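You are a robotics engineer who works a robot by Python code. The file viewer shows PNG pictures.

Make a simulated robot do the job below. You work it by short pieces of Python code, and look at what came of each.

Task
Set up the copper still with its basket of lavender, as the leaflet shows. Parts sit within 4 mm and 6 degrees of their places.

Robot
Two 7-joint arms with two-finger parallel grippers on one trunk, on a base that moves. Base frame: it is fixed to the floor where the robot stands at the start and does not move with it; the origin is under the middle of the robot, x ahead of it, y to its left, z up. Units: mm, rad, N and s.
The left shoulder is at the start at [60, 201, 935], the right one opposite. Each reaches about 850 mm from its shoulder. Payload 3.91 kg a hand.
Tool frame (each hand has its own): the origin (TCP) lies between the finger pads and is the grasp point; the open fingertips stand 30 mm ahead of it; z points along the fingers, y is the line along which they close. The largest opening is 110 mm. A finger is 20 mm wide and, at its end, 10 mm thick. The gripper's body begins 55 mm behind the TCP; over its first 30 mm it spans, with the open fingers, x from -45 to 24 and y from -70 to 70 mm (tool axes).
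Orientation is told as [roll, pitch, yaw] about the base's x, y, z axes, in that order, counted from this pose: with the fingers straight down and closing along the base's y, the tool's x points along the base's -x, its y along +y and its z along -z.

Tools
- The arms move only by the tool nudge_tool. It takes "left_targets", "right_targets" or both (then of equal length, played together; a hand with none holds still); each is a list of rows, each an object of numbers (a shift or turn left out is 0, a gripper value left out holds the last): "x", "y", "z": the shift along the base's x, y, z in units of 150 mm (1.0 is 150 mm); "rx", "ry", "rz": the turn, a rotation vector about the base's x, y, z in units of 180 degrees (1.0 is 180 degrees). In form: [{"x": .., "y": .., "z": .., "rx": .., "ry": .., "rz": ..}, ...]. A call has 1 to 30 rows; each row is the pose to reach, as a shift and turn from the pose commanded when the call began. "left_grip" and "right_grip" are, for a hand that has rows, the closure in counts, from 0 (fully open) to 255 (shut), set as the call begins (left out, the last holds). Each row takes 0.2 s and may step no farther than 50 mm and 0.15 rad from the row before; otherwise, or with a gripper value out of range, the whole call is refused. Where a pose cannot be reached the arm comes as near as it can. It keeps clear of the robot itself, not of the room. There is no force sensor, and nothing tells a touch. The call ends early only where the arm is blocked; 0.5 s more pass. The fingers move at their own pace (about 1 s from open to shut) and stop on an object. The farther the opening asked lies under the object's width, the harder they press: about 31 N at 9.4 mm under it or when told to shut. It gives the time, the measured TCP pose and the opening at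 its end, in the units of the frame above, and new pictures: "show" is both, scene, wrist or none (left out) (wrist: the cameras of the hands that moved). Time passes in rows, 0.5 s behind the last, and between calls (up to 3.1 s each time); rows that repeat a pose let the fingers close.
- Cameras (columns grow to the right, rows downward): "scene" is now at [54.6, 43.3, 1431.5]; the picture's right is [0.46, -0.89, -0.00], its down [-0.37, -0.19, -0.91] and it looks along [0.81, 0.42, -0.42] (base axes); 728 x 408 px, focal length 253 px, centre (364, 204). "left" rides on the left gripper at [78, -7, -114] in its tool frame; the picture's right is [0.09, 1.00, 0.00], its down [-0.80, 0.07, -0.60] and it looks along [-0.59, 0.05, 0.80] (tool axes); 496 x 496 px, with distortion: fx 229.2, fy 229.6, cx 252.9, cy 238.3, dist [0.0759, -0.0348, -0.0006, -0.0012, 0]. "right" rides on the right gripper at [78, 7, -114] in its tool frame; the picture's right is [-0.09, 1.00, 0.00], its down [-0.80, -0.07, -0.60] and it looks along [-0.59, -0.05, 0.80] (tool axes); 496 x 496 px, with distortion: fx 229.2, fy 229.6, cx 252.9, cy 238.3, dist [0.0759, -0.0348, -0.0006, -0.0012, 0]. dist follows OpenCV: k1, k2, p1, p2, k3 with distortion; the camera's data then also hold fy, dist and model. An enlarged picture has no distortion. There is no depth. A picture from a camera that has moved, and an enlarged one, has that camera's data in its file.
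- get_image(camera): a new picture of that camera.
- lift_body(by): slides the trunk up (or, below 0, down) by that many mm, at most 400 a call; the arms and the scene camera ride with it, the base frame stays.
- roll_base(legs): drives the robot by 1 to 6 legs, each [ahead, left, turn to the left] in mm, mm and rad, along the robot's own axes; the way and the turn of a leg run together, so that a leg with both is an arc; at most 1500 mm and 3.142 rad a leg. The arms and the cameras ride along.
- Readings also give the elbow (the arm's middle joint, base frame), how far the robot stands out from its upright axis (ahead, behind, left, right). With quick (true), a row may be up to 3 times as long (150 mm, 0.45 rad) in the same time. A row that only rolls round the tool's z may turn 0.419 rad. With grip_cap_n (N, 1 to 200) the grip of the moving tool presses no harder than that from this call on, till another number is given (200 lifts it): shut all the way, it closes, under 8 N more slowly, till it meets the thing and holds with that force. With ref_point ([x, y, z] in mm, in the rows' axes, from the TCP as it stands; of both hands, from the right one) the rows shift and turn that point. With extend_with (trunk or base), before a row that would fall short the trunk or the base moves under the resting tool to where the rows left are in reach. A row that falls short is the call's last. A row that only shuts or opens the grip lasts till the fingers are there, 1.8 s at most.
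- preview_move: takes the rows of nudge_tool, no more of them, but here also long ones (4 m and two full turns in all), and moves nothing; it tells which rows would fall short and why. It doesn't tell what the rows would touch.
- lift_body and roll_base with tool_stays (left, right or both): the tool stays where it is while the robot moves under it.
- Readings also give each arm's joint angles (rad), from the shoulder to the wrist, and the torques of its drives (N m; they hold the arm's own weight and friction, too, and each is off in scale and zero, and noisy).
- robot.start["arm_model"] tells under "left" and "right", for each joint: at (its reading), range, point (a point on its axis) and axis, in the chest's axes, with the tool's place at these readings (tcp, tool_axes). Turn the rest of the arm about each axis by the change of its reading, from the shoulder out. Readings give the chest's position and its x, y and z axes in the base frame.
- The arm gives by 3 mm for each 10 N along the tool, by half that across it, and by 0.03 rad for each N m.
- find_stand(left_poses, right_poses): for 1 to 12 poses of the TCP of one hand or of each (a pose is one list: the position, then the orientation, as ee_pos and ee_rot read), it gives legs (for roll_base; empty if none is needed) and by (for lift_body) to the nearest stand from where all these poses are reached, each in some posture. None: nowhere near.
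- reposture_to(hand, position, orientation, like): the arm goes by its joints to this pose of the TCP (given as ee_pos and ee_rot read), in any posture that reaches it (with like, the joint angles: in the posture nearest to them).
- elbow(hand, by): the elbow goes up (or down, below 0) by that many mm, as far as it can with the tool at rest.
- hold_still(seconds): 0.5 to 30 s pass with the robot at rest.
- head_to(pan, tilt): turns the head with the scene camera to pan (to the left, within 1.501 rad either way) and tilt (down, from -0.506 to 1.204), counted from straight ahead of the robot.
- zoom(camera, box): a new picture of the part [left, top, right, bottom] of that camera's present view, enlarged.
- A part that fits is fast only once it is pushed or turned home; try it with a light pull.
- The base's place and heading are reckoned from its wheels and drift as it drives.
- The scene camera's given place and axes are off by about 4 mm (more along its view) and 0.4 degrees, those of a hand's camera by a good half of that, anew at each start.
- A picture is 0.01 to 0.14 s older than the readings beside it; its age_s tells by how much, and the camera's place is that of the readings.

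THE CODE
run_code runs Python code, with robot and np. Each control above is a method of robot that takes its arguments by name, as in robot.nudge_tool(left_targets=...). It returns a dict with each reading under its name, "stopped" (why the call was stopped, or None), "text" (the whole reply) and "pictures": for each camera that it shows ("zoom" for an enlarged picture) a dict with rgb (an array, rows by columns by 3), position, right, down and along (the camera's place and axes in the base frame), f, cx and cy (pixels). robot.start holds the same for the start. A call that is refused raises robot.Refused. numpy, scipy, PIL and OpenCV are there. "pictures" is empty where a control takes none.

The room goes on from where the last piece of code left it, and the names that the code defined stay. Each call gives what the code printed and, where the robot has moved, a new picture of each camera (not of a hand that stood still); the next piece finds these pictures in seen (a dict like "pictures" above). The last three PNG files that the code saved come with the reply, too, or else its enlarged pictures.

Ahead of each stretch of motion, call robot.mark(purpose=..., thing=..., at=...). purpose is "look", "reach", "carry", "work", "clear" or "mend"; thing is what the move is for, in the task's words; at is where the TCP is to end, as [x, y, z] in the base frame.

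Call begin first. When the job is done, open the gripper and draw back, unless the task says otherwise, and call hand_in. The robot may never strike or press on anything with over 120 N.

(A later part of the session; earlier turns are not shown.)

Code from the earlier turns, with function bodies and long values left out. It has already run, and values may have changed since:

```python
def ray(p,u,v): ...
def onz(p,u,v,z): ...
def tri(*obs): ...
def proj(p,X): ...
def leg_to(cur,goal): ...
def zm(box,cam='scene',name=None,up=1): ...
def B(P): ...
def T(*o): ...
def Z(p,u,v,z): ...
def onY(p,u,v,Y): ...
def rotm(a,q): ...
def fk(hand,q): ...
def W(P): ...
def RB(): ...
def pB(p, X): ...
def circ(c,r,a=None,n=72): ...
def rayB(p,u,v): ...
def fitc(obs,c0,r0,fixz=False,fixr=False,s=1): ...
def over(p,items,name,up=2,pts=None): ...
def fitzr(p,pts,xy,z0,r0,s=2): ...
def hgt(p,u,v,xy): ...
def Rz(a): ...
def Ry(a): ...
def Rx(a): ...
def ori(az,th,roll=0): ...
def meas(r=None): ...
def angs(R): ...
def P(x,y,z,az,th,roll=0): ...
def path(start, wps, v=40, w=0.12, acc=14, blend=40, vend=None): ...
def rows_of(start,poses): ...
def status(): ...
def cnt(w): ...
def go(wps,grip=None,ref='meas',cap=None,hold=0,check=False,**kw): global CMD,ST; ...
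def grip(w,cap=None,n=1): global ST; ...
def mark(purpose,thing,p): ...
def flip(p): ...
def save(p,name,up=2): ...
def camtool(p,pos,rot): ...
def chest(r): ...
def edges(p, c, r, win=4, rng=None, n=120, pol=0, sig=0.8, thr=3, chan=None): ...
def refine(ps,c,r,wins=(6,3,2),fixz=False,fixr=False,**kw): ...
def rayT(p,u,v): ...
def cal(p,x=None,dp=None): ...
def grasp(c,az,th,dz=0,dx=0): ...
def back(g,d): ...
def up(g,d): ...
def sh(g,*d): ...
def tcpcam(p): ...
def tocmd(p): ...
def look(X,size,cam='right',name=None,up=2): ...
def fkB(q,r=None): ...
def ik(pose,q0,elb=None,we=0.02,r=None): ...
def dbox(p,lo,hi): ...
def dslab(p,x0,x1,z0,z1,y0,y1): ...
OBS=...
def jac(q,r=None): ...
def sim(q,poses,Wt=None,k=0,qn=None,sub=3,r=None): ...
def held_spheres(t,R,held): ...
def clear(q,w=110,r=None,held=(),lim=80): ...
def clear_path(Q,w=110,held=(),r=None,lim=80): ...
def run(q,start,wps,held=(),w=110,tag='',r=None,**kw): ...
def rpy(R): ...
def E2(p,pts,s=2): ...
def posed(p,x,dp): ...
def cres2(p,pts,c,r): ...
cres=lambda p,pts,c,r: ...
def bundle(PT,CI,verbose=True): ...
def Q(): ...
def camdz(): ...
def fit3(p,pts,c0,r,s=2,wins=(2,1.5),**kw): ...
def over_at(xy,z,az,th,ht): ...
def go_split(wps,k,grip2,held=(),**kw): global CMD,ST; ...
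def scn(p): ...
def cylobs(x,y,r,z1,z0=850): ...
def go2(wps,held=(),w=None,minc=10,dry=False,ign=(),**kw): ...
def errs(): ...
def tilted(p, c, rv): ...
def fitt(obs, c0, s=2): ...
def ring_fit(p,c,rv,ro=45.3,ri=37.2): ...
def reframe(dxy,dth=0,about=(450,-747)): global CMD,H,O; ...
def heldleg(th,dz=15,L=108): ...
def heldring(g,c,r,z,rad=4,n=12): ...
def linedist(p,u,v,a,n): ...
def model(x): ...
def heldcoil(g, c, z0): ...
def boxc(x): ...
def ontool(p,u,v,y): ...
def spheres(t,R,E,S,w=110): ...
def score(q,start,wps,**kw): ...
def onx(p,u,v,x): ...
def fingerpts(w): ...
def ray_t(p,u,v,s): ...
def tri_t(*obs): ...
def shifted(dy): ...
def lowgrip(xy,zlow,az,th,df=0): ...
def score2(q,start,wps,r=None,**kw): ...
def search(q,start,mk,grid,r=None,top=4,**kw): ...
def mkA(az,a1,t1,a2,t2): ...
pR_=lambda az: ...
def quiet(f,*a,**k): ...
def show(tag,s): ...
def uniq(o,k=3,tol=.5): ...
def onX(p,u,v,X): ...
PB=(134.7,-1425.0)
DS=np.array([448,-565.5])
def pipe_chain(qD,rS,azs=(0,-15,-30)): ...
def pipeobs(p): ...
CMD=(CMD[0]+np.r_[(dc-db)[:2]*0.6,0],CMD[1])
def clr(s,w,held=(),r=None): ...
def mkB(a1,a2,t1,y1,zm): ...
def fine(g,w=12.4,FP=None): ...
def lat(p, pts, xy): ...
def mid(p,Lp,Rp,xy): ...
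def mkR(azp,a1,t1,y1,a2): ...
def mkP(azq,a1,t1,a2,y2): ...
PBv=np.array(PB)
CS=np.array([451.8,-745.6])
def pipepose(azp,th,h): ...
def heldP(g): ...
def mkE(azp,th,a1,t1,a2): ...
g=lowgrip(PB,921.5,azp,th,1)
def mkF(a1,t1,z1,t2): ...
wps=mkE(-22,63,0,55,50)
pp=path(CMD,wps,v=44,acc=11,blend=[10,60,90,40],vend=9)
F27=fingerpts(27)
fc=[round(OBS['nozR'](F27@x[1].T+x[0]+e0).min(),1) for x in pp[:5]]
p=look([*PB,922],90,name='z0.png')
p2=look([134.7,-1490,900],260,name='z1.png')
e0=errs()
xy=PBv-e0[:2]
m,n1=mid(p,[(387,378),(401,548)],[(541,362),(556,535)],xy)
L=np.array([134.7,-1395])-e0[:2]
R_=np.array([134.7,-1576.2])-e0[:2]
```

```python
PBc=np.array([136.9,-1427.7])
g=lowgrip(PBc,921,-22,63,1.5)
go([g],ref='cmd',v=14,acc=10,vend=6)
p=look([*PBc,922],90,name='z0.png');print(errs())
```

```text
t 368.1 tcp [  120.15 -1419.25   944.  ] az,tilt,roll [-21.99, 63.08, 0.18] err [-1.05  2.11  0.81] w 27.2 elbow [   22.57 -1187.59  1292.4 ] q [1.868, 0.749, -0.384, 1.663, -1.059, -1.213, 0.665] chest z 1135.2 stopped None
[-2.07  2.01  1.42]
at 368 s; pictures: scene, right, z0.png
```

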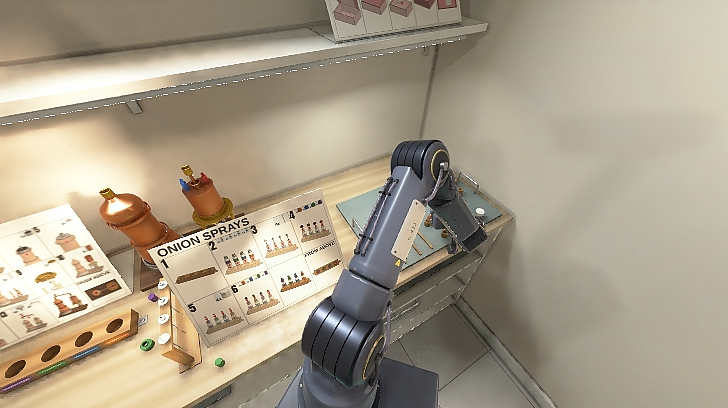

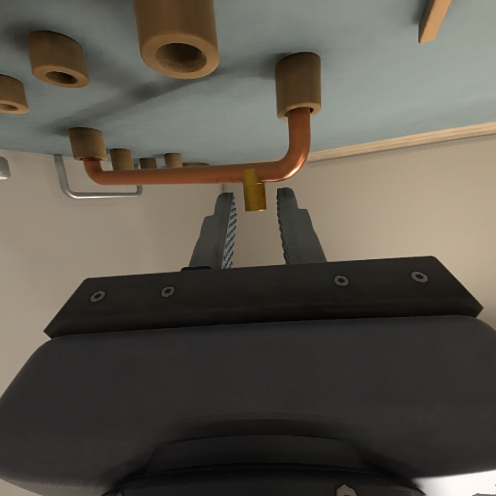

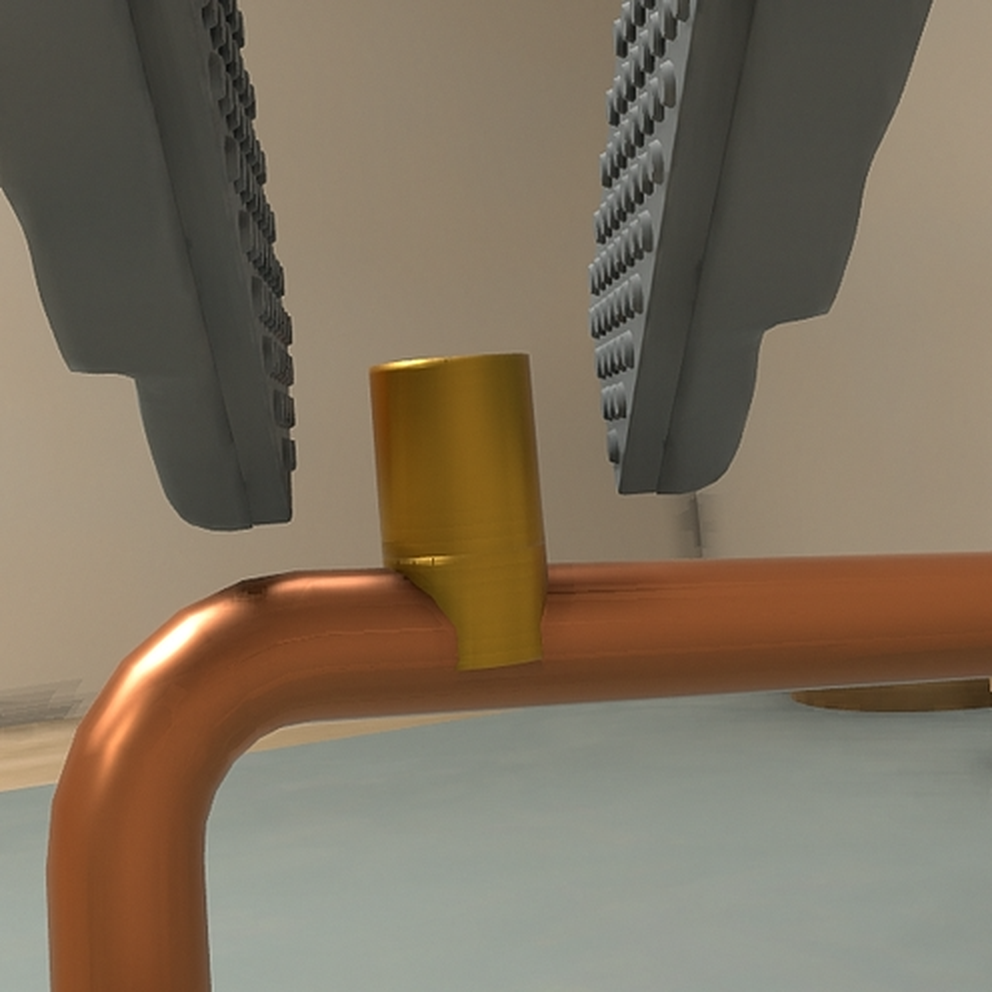

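```python
m,n1=mid(p,[(370,378),(383,548)],[(529,362),(545,535)],PBc)
print('top',hgt(p,450/2,356/2,PBc),'corner',CMD[0]+CMD[1]@[11.4,0,26.5])
go([sh(CMD,-0.2,-0.5,-1.3)],ref='cmd',grip=0,cap=32,hold=5)
p=look([*PBc,922],90,name='z0.png');print(errs());camdz()
pG=look([136.9,-1490,900],260,name='z1.png')
```

```text
L [[6.85, 932.68], [6.79, 918.32]] R [[-6.95, 932.92], [-7.02, 918.26]] dia 13.8 mid [-0.05 -0.12]
top [  136.82 -1427.87   934.01] corner [  138.29 -1428.26   921.  ]
t 369.4 tcp [  120.14 -1419.39   941.4 ] az,tilt,roll [-21.99, 63.08, 0.18] err [-0.86  2.47 -0.49] w 13.2 elbow [   22.21 -1186.57  1289.7 ] q [1.866, 0.754, -0.384, 1.66, -1.056, -1.213, 0.663] chest z 1135.2 stopped None
[-1.18  2.56  0.41]
cam-cmd [-1.24  3.06  1.31] meas-cmd [-0.86  2.47 -0.49] fk-cmd [-1.43  2.16  0.4 ] tq [3.11, -16.59, -1.66, -2.37, 0.65, -1.25, 0.04]
at 369 s; pictures: scene, right, z0.png, z1.png
```

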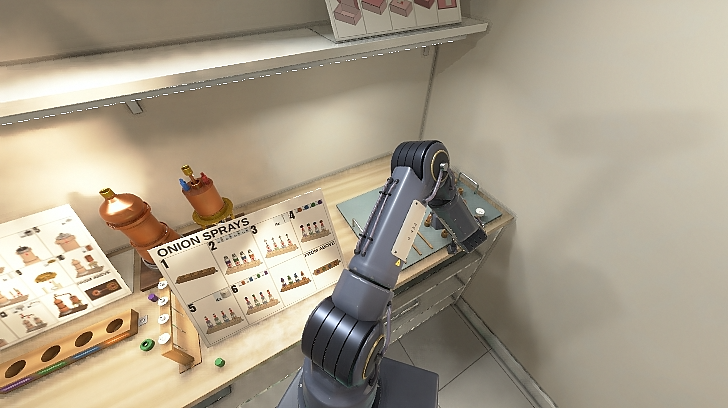

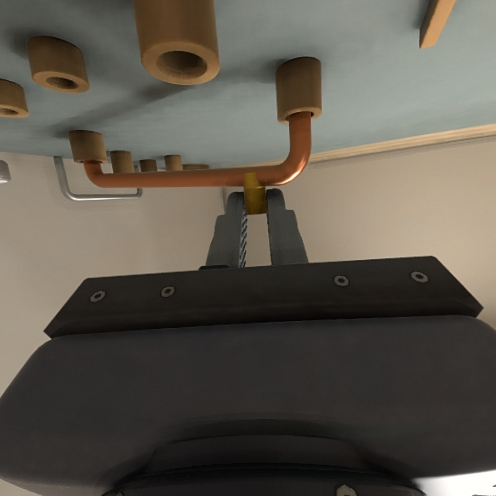

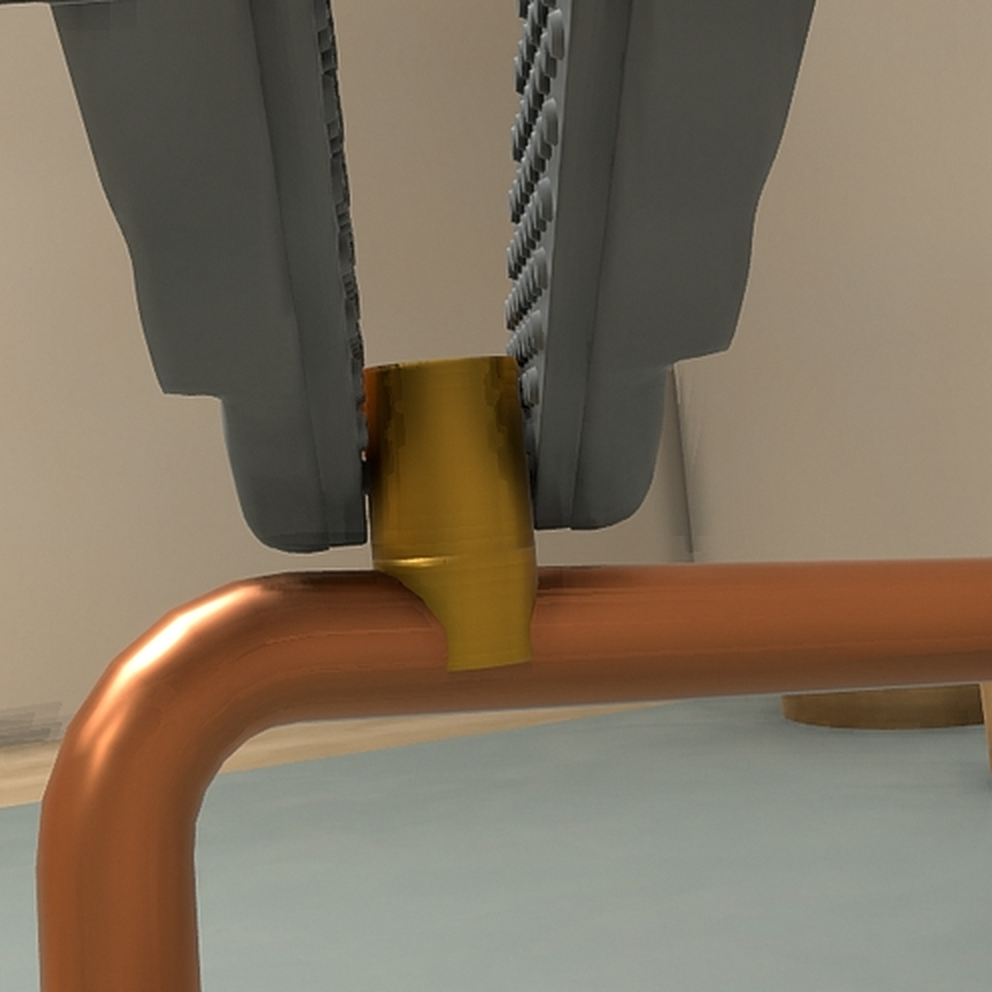

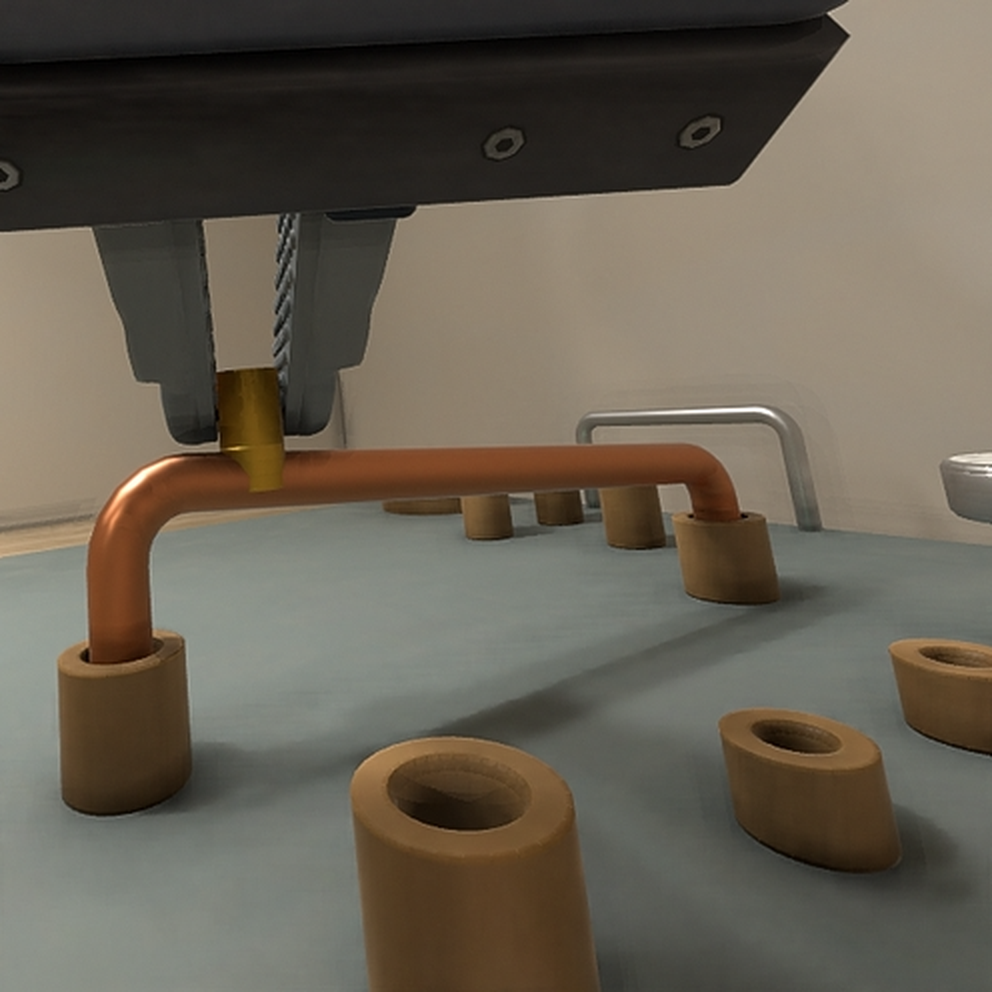

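```python
gP=CMD;eP=errs()
mark('carry','pipe',pipepose(-22,63,-15))
go([up(CMD,32)],ref='cmd',v=12,acc=8,vend=9)
pL=look([136.9,-1490,932],260,name='z1.png');print(errs())
pl=look([136.9,-1398,905],70,name='z0.png')
pr=look([136.9,-1579,910],80,name='z2.png')
```

```text
t 370.5 tcp [  120.81 -1420.     972.9 ] az,tilt,roll [-22.06, 62.97, 0.23] err [-0.19  1.86 -0.99] w 13.2 elbow [   20.08 -1174.04  1317.2 ] q [1.862, 0.675, -0.405, 1.682, -1.107, -1.201, 0.719] chest z 1135.2 stopped None
[-1.65  2.18  0.6 ]
at 371 s; pictures: scene, right, z1.png, z0.png, z2.png
```

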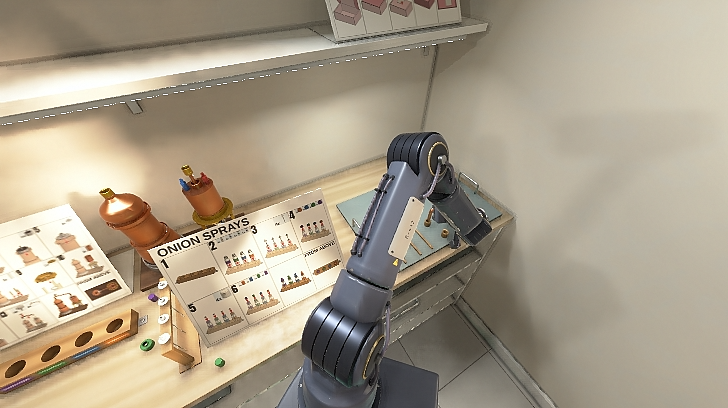

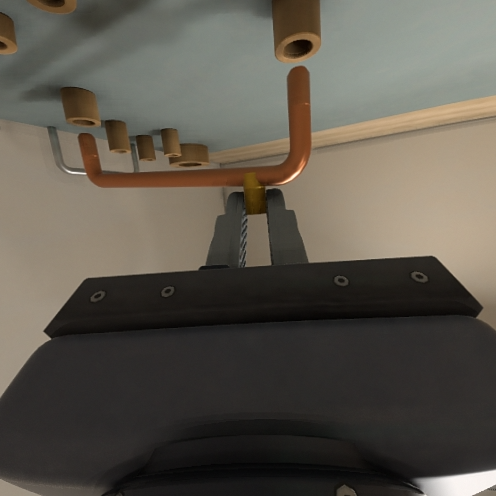

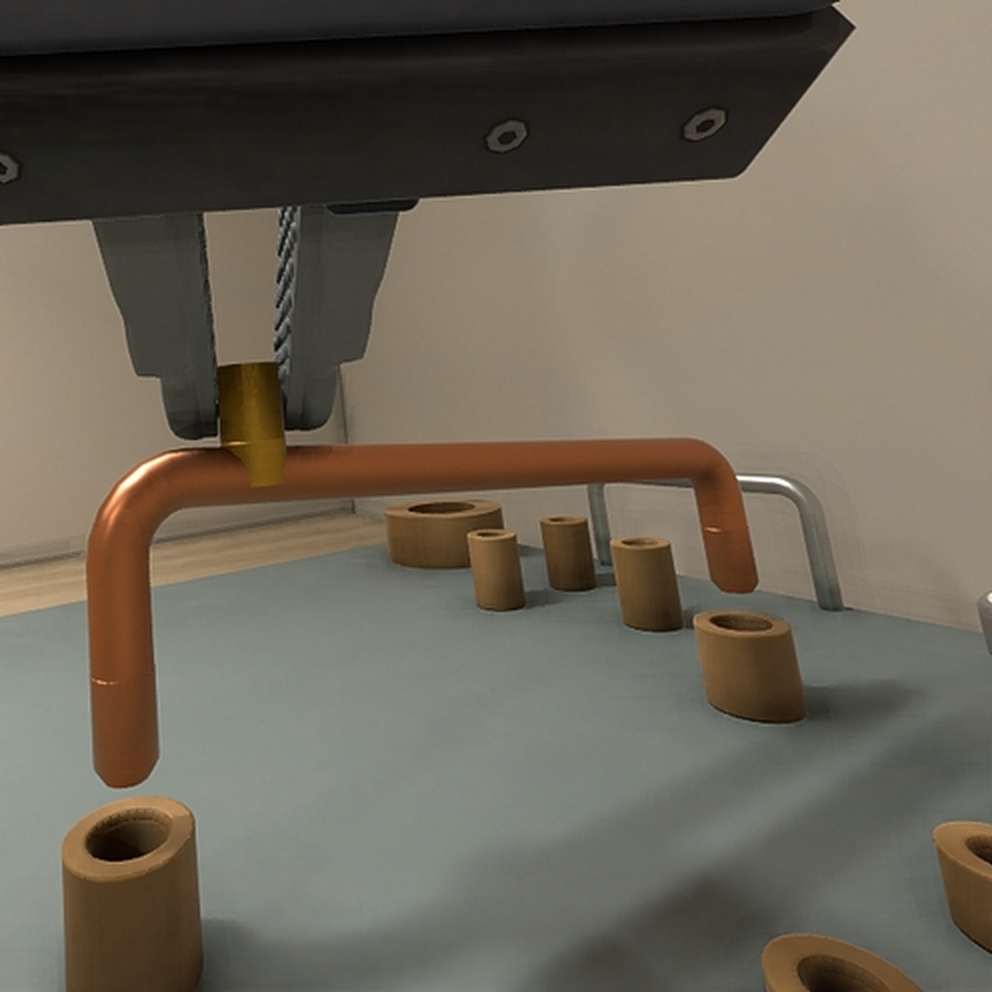

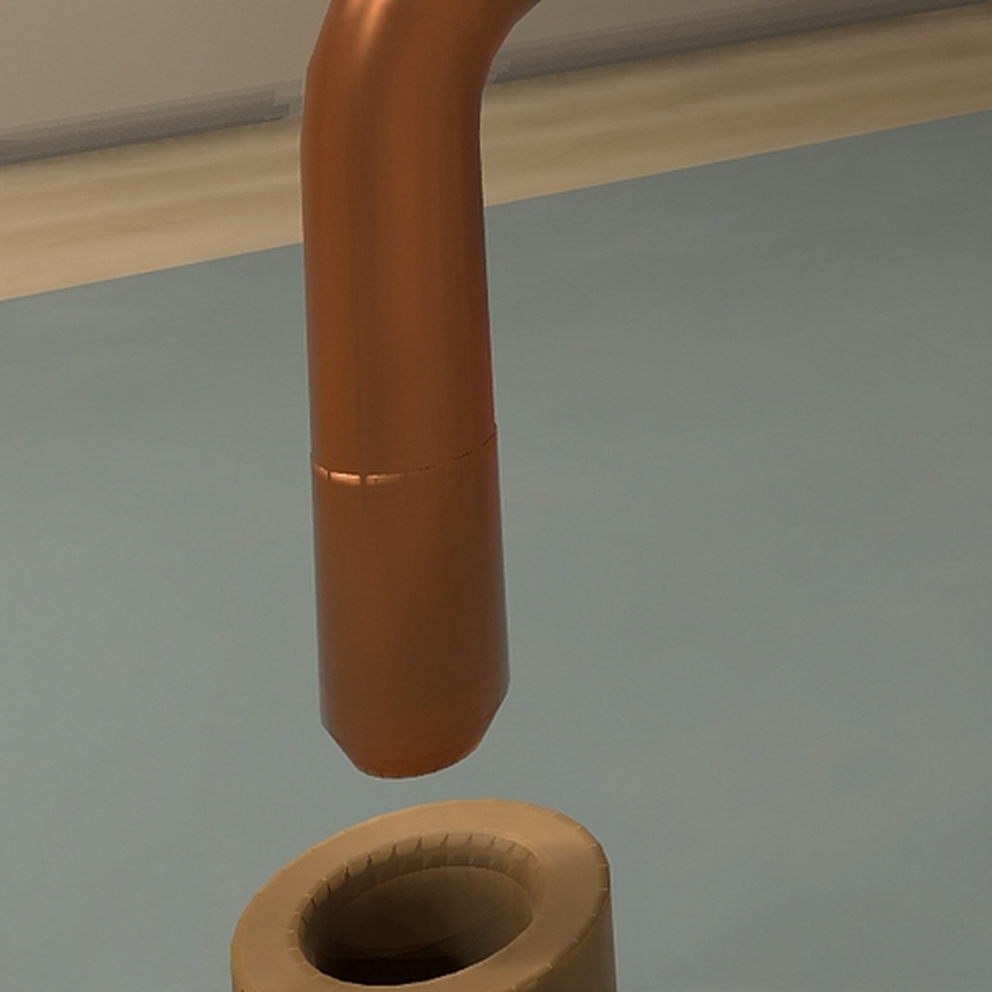

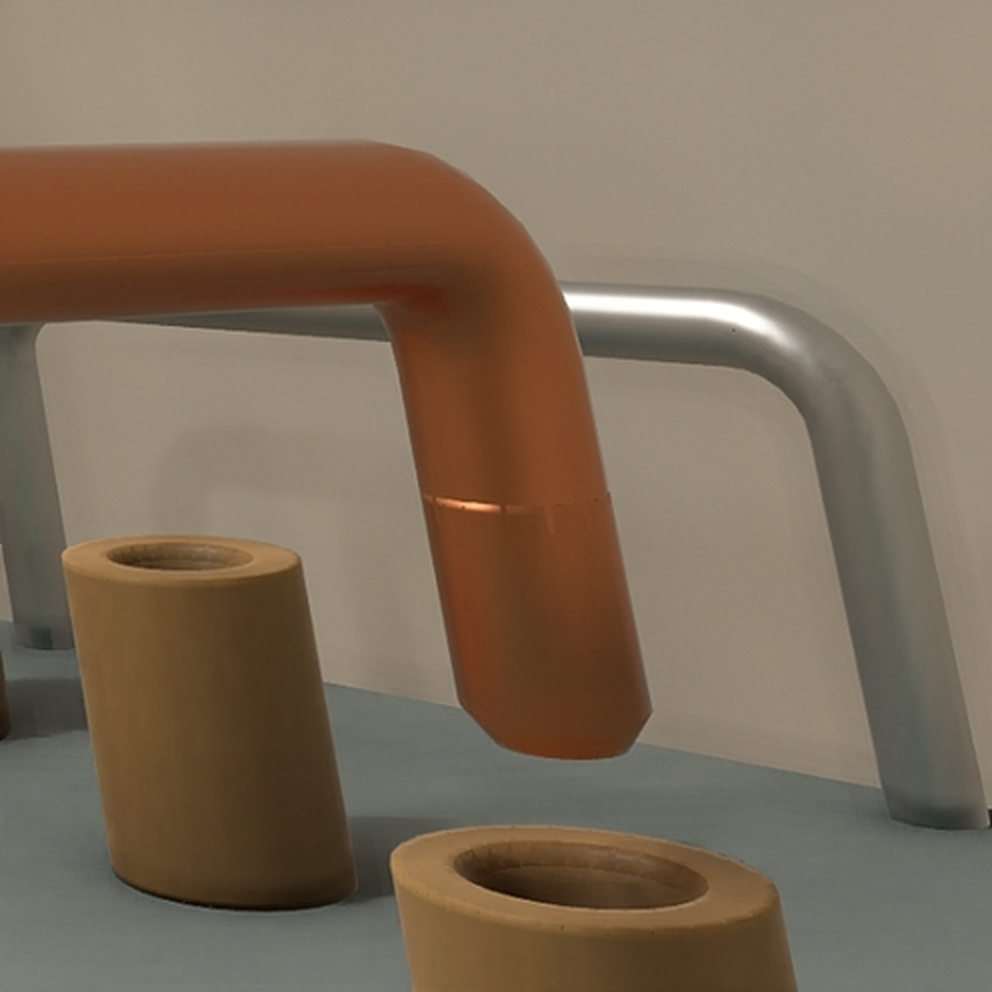

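```python
L=np.array([136.9,-1397.7]);R_=np.array([136.9,-1578.9])
mL,nL=mid(pl,[(306,300),(321,700)],[(489,290),(509,665)],L)
mR,nR=mid(pr,[(423,500),(458,690)],[(611,500),(651,705)],R_)
print(mL*nL,mR*nR)
L=L+mL*nL;R_=R_+mR*nR
print('L tip',fitzr(pl,[(362,773),(410,778),(455,768),(480,748)],L,895,4),'chamfer',fitzr(pl,[(322,722),(509,680)],L,897,5.7),'ring',fitzr(pl,[(312,455),(365,473),(440,464),(496,425)],L,912,5.7))
print('R tip',fitzr(pr,[(500,745),(570,758),(628,752)],R_,895,4),'ring',fitzr(pr,[(423,492),(490,505),(560,508),(611,496)],R_,912,5.7))
```

```text
L [[5.61, 920.92], [5.63, 897.01]] R [[-6.25, 919.89], [-6.25, 896.99]] dia 11.87 mid [-0.32 -0.31]
  L [[5.95, 910.33], [5.93, 896.56]] R [[-5.9, 910.58], [-5.91, 896.18]] dia 11.85 mid [0.02 0.01]
[-0.07 -0.31] [0.01 0.01]
L tip (array([893.38,   4.33]), np.float64(0.09344631494715717)) chamfer (array([895.75,   5.94]), np.float64(2.988223986945524e-11)) ring (array([911.55,   5.92]), np.float64(0.0626073364609402))
R tip (array([893.22,   4.31]), np.float64(0.011453879063318623)) ring (array([911.02,   5.93]), np.float64(0.09672142386639307))
at 371 s; pictures: none, as the robot has not moved
```

```python
TL=CMD[1].T@(np.array([*L,893.35])-CMD[0]);TR=CMD[1].T@(np.array([*R_,893.2])-CMD[0]);print(TL,TR)
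g0=CMD
def Rz_(a): return np.array([[np.cos(a),-np.sin(a),0],[np.sin(a),np.cos(a),0],[0,0,1]])
def fitpipe(g,A,C,z):
    a0=g[1]@(TR-TL);a=np.arctan2(C[1]-A[1],C[0]-A[0])-np.arctan2(a0[1],a0[0]);R=Rz_(a)@g[1]
    return (np.array([*(np.array(A)+C)/2,z])-R@(TL+TR)/2,R)
eS=np.array([-1.5,2.5])
hv=fitpipe(g0,DS-eS,CS-eS,1171.3+4.5);print(hv[0],angs(hv[1]))
def heldP2():
    pts=[]
    upv=g0[1].T@[0,0,1.]
    for T_ in(TL,TR): pts+=[T_+upv*h for h in(5,17,30)]
    for s in np.linspace(.06,.94,10): pts.append(TL+(TR-TL)*s+upv*(50-10*s))
    return [(*x,6.2) for x in pts]
hp=heldP2();OBS.pop('pipe',None)
OBS['hold']=lambda p:np.minimum.reduce([cylobs(64.4,-1474.6,9,875)(p),cylobs(64.4,-1524.8,9,875)(p),cylobs(64.4,-1424.6,11.5,890)(p),cylobs(134.7,-1395,11.6,883)(p),cylobs(134.7,-1576,11.6,883)(p)])
def mkF(a1,t1,z1,t2,y1): return [sh(up(g0,70),10,12,0),P(310,y1,z1,a1,t1),P(395,-800,1264,-25,t2),sh(hv,-22,-4,7),hv]
kw=dict(v=42,acc=11,blend=[50,90,70,12],vend=6)
oo=search(Q(),CMD,mkF,[(-36,-30),(80,84),(1200,1215),(66,70),(-1200,)],top=0,**kw)
for t in oo[:6]: show('F',t);print('      ',clr(t,14,hp))
```

```text
[69.15 28.05 41.68] [  38.49 -139.64  102.2 ]
[ 434.15 -591.8  1256.41] [-20.82  63.     0.  ]
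F (-36, 84, 1200, 70, -1200) [ 0.06  0.93  0.58  0.74  1.26 -1.51 -1.71] lim 0.4 dq 0.27 n 30 tot 13.0 cost 15.0
       {'table': (33, 58, 0), 'hold': (14, 58, 0), 'onion': (16, 45, 12), 'canS': (3, 58, 28), 'shelf': (26, 42, 26), 'stackL': (3, 55, 29), 'nozR': (38, 58, 28)}
F (-36, 84, 1200, 66, -1200) [ 0.05  0.93  0.57  0.74  1.27 -1.5  -1.71] lim 0.4 dq 0.27 n 30 tot 13.1 cost 15.1
       {'table': (33, 58, 0), 'hold': (14, 58, 0), 'onion': (18, 45, 12), 'shelf': (26, 42, 25), 'canS': (3, 58, 28), 'stackL': (3, 55, 29), 'nozR': (38, 58, 28)}
F (-30, 84, 1200, 70, -1200) [ 0.07  0.94  0.62  0.74  1.23 -1.52 -1.72] lim 0.4 dq 0.24 n 30 tot 13.1 cost 15.1
       {'table': (33, 58, 0), 'hold': (14, 58, 0), 'onion': (22, 45, 12), 'canS': (3, 58, 28), 'shelf': (26, 42, 26), 'stackL': (3, 55, 29), 'nozR': (38, 58, 28)}
F (-36, 84, 1215, 70, -1200) [ 0.07  0.94  0.63  0.74  1.23 -1.52 -1.72] lim 0.4 dq 0.28 n 30 tot 13.2 cost 15.2
       {'table': (33, 58, 0), 'hold': (14, 58, 0), 'onion': (24, 45, 12), 'canS': (3, 58, 28), 'shelf': (26, 42, 26), 'stackL': (3, 55, 29), 'nozR': (38, 58, 28)}
F (-36, 80, 1200, 70, -1200) [ 0.07  0.94  0.61  0.74  1.24 -1.52 -1.72] lim 0.4 dq 0.3 n 30 tot 13.2 cost 15.3
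       {'table': (33, 58, 0), 'hold': (14, 58, 0), 'onion': (23, 45, 12), 'canS': (3, 58, 28), 'shelf': (26, 42, 26), 'stackL': (3, 55, 29), 'nozR': (38, 58, 28)}
F (-30, 84, 1200, 66, -1200) [ 0.07  0.94  0.61  0.74  1.24 -1.52 -1.72] lim 0.4 dq 0.25 n 30 tot 13.3 cost 15.3
       {'table': (33, 58, 0), 'hold': (14, 58, 0), 'onion': (23, 45, 12), 'shelf': (26, 42, 25), 'canS': (3, 58, 28), 'stackL': (3, 55, 29), 'nozR': (38, 58, 28)}
at 371 s; pictures: none, as the robot has not moved
```

```python
wps=mkF(-30,83,1213,68,-1200)
go2(wps,held=hp,dry=True,**kw)
pp=path(CMD,wps,**kw)
for x in pp[-6:]: print((x[0]+x[1]@TL).round(1),(x[0]+x[1]@TR).round(1))
mark('carry','pipe',up(hv,-20))
go2(wps,held=hp,ign=('canS','stackL'),minc=5,**kw)
pl=look([*DS,1175],70,name='z0.png');print(errs())
pr=look([*CS,1175],70,name='z1.png')
ps=look([450,-655,1190],260,cam='scene',name='z2.png')
```

```text
plan 30 q [ 0.08  0.95  0.67  0.74  1.19 -1.53 -1.72] lim 0 0.4 dq 0.26 {'table': (33, 58, 0), 'hold': (14, 58, 0), 'onion': (30, 45, 12), 'shelf': (26, 42, 25), 'canS': (3, 58, 28), 'stackL': (3, 55, 29), 'nozR': (38, 58, 28)}
[ 425.2 -626.4 1183.2] [ 425.5 -807.3 1184.6]
[ 426.3 -599.3 1183. ] [ 428.4 -780.2 1183.7]
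[ 427.9 -578.4 1182.7] [ 431.3 -759.2 1182.7]
[ 438.3 -569.7 1179.4] [ 442.2 -750.5 1179.3]
[ 446.7 -568.1 1176.8] [ 450.5 -749.  1176.6]
[ 449.5 -567.6 1175.9] [ 453.3 -748.5 1175.7]
plan 30 q [ 0.08  0.95  0.67  0.74  1.19 -1.53 -1.72] lim 0 0.4 dq 0.26 {'table': (33, 58, 0), 'hold': (14, 58, 0), 'onion': (30, 45, 12), 'shelf': (26, 42, 25), 'canS': (15, 58, 26), 'stackL': (13, 55, 26), 'nozR': (38, 58, 28)}
t 377.6 tcp [ 431.75 -588.4  1256.4 ] az,tilt,roll [-20.58, 63.2, 0.05] err [-2.4   3.4  -0.01] w 13.2 elbow [ 122.85 -805.75 1312.6 ] q [0.086, 0.934, 0.667, 0.768, 1.196, -1.536, -1.709] chest z 1134.1 stopped None
[-2.6   2.59  0.74]
at 378 s; pictures: scene, right, z0.png, z1.png, z2.png
```

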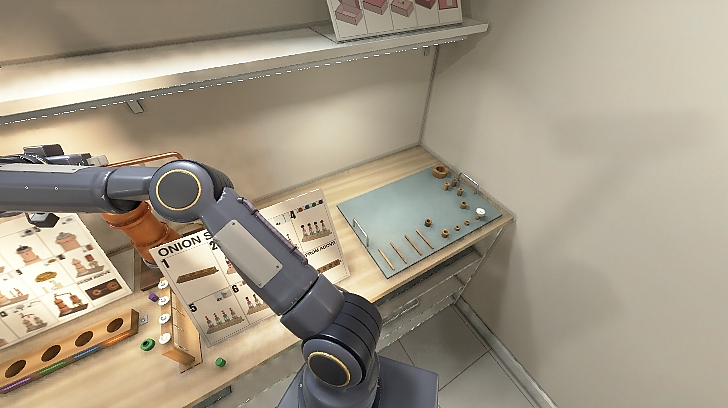

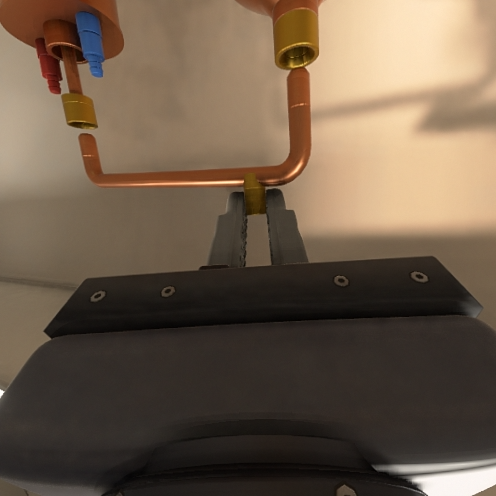

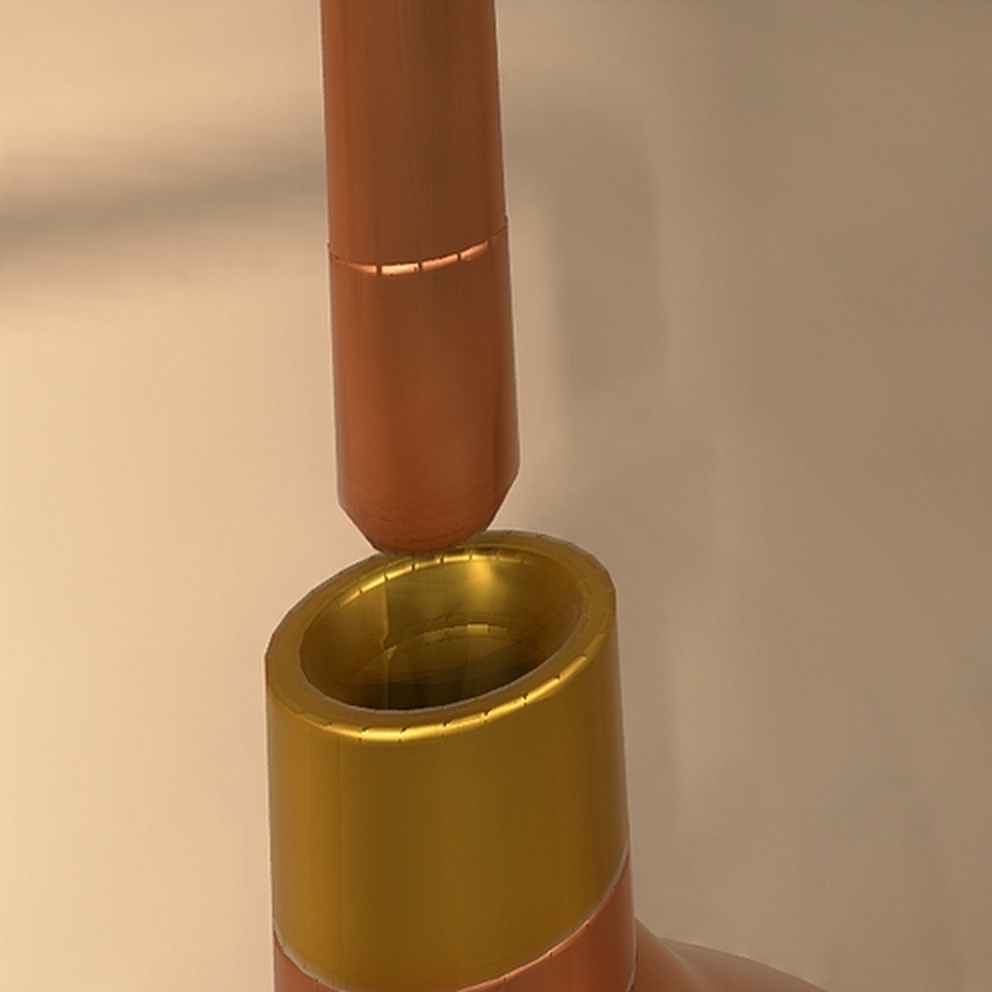

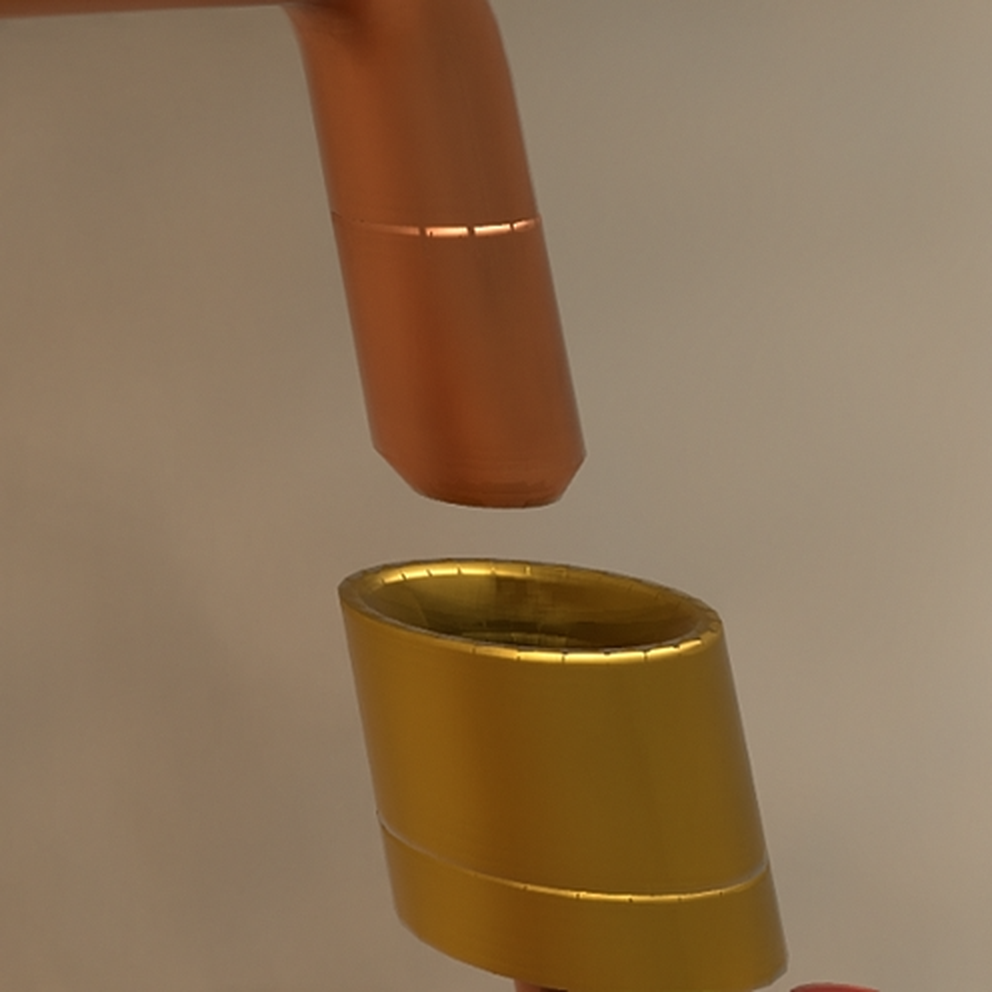

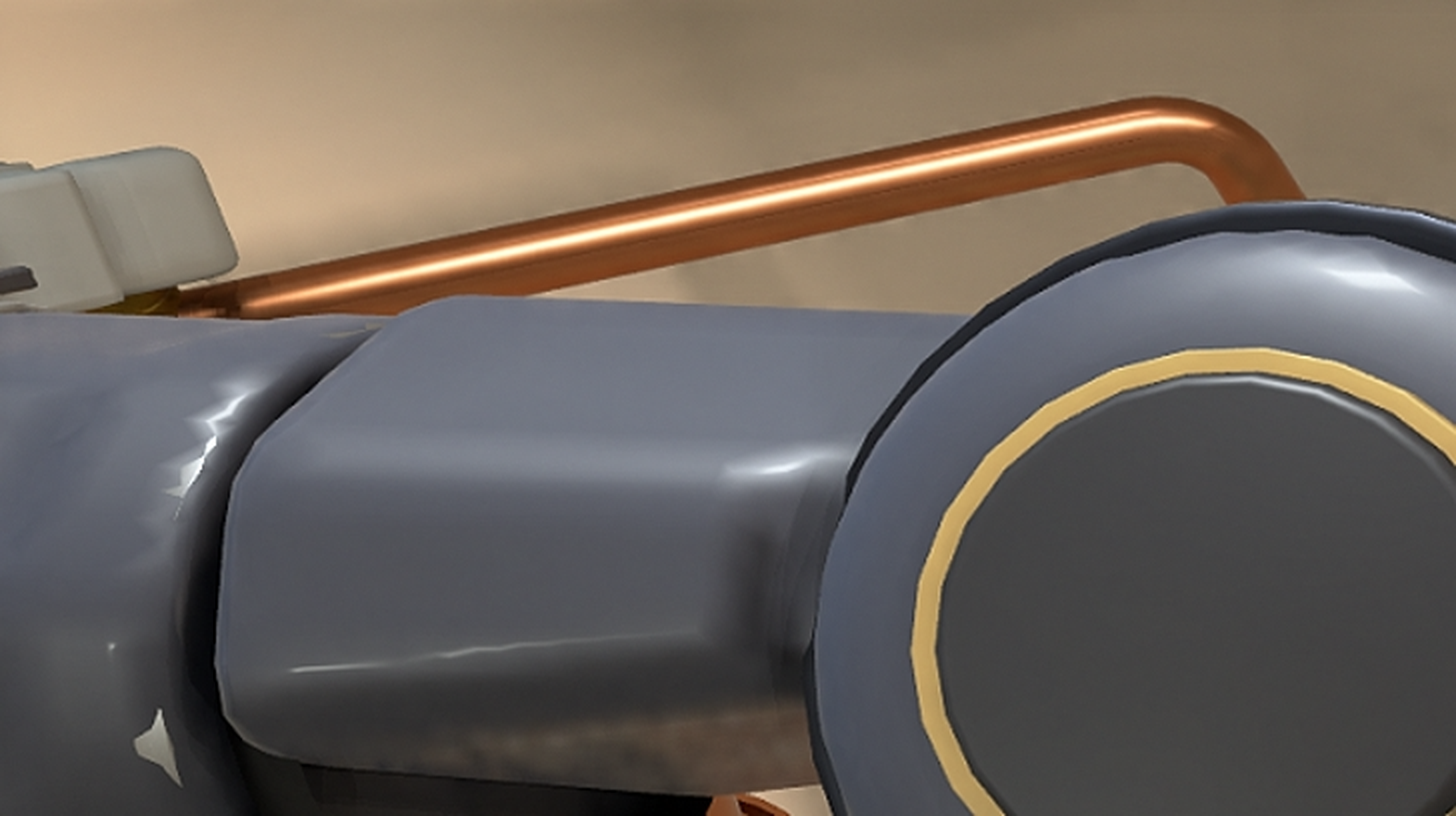

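```python
tl=CMD[0]+CMD[1]@TL;tr=CMD[0]+CMD[1]@TR;e0=errs();print(tl,tr,DS-e0[:2],CS-e0[:2])
a1,nL=mid(pl,[(327,200),(339,490)],[(505,190),(520,450)],tl[:2])
a2,_=mid(pl,[(266,680),(273,910)],[(617,610),(630,840)],tl[:2])
b1,nR=mid(pr,[(335,225),(372,435)],[(542,225),(584,445)],tr[:2])
b2,_=mid(pr,[(343,620),(376,800)],[(726,650),(764,845)],tr[:2])
print('lateral socket-pipe',a2-a1,nL,b2-b1,nR)
print('L tip',fitzr(pl,[(380,549),(425,554),(465,545),(490,526)],tl[:2],1176,4),'R tip',fitzr(pr,[(420,495),(500,508),(560,500)],tr[:2],1176,4))
for dx in(-1,0,1,2,3):
    dy=(a2-a1-nL[0]*dx)/nL[1];c=tl[:2]+[dx,dy];dxr=(b2-b1-nR[1]*dy)/nR[0];c2=tr[:2]+[dxr,dy]
    print(dx,round(dy,2),round(dxr,2),'L mouth',fitzr(pl,[(299,660),(330,702),(385,711),(470,699),(545,668),(584,610),(560,567)],c,1171,9.5),'R mouth',fitzr(pr,[(361,593),(420,627),(520,645),(620,648),(700,620)],c2,1171,9.5))
```

```text
[ 449.49 -567.63 1175.88] [ 453.31 -748.47 1175.72] [ 450.6  -568.09] [ 454.4  -748.19]
  L [[5.84, 1197.15], [5.74, 1179.34]] R [[-6.01, 1196.06], [-6.13, 1179.74]] dia 11.85 mid [-0.08 -0.19]
  L [[10.68, 1169.37], [10.66, 1156.41]] R [[-11.95, 1169.34], [-11.93, 1155.8]] dia 22.61 mid [-0.64 -0.63]
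  L [[6.87, 1193.55], [6.94, 1179.82]] R [[-4.9, 1193.8], [-4.88, 1179.85]] dia 11.8 mid [0.98 1.03]
  L [[10.56, 1167.74], [10.51, 1156.36]] R [[-10.33, 1167.74], [-10.29, 1156.09]] dia 20.84 mid [0.12 0.11]
lateral socket-pipe -0.4949785135560827 [0.19 0.98] -0.893914026143372 [0.82 0.57]
L tip (array([1176.47,    4.42]), np.float64(0.16893917793532928)) R tip (array([1175.89,    4.3 ]), np.float64(0.7256870560881324))
-1 -0.31 -0.87 L mouth (array([1170.53,    9.14]), np.float64(0.18055064263655904)) R mouth (array([1170.18,    9.91]), np.float64(0.8423737337245977))
0 -0.5 -0.74 L mouth (array([1170.02,    9.21]), np.float64(0.18291441479211915)) R mouth (array([1170.11,    9.92]), np.float64(0.842078173589471))
1 -0.7 -0.6 L mouth (array([1169.52,    9.28]), np.float64(0.18527847720409454)) R mouth (array([1170.04,    9.92]), np.float64(0.8417796558246218))
2 -0.9 -0.47 L mouth (array([1169.01,    9.35]), np.float64(0.18764288849224658)) R mouth (array([1169.98,    9.93]), np.float64(0.8414781514740549))
3 -1.1 -0.33 L mouth (array([1168.51,    9.41]), np.float64(0.1900076190698271)) R mouth (array([1169.91,    9.93]), np.float64(0.8411736243943622))
at 378 s; pictures: none, as the robot has not moved
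```

```python
g1=fitpipe(CMD,tl[:2]+[0.7,-0.65],tr[:2]+[-0.6,-0.65],(tl[2]+tr[2])/2-4)
go([g1,up(g1,-15)],ref='cmd',v=4.5,acc=4.5,blend=1,hold=1)
pl=look([*DS,1172],70,name='z0.png');print(errs());camdz()
pr=look([*CS,1172],70,name='z1.png')
```

```text
t 379.1 tcp [ 433.13 -589.05 1236.8 ] az,tilt,roll [-21.15, 63.2, 0.03] err [-1.55  3.28 -0.61] w 13.2 elbow [ 130.33 -808.48 1314.2 ] q [0.106, 0.944, 0.66, 0.81, 1.194, -1.534, -1.658] chest z 1134.1 stopped None
[-2.49  2.07  0.21]
cam-cmd [-1.83  2.29  1.06] meas-cmd [-1.55  3.28 -0.61] fk-cmd [-4.08  0.65  0.17] tq [-8.36, -18.49, 2.82, -2.95, -1.02, 0.18, -0.02]
at 379 s; pictures: scene, right, z0.png, z1.png
```

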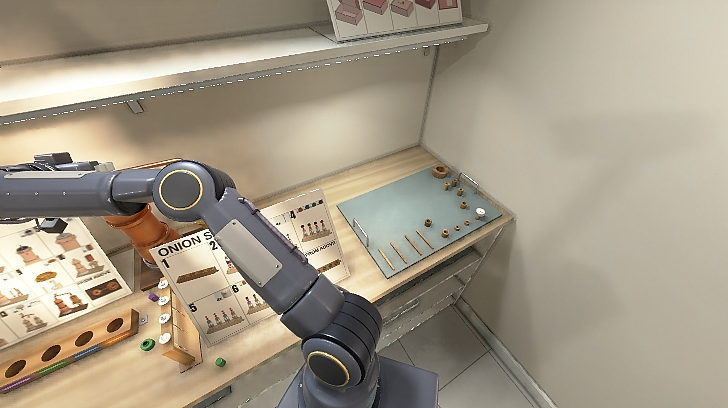

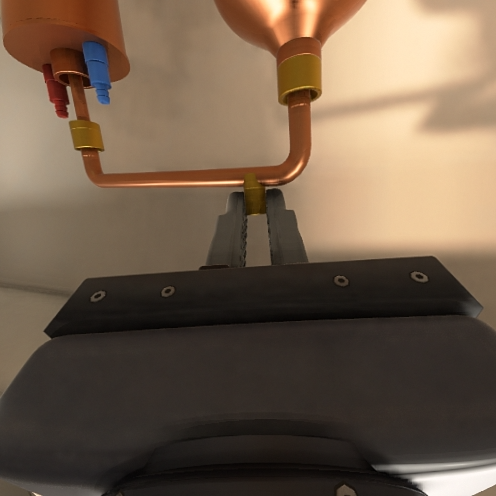

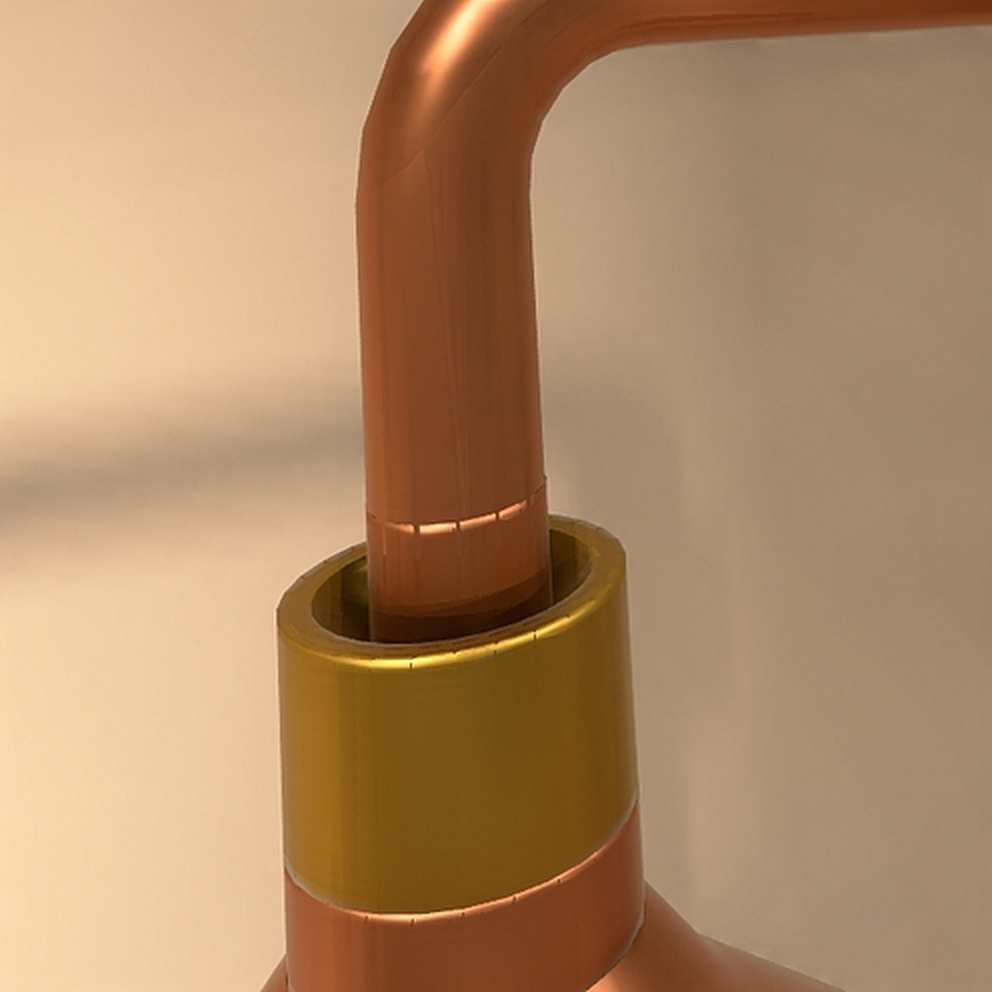

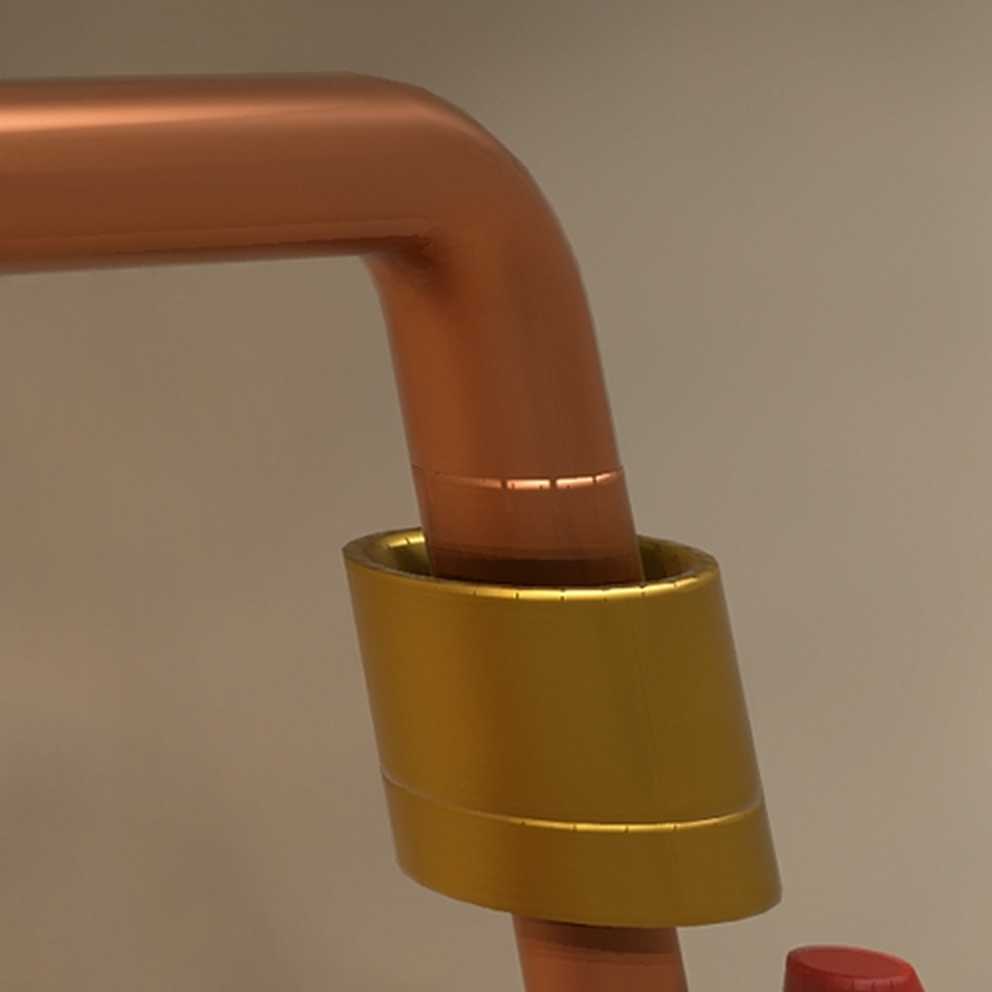

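```python
mark('work','pipe',up(CMD,-4.5))
go([up(CMD,-4.5)],ref='cmd',v=3,acc=4,hold=1)
pl=look([*DS,1172],70,name='z0.png');print(errs());camdz()
pr=look([*CS,1172],70,name='z1.png')
```

```text
t 380.2 tcp [ 432.53 -589.58 1236.6 ] az,tilt,roll [-21.11, 63.48, 0.13] err [-2.15  2.75  3.69] w 13.2 elbow [ 126.75 -809.11 1307.7 ] q [0.11, 0.942, 0.658, 0.822, 1.19, -1.532, -1.648] chest z 1134.2 stopped None
[-2.87  1.54  4.1 ]
cam-cmd [-2.04  1.81  5.05] meas-cmd [-2.15  2.75  3.69] fk-cmd [-4.42  0.07  3.57] tq [-7.86, -15.33, 2.47, -2.72, -0.33, -0.2, -0.05]
at 380 s; pictures: scene, z0.png, z1.png
```

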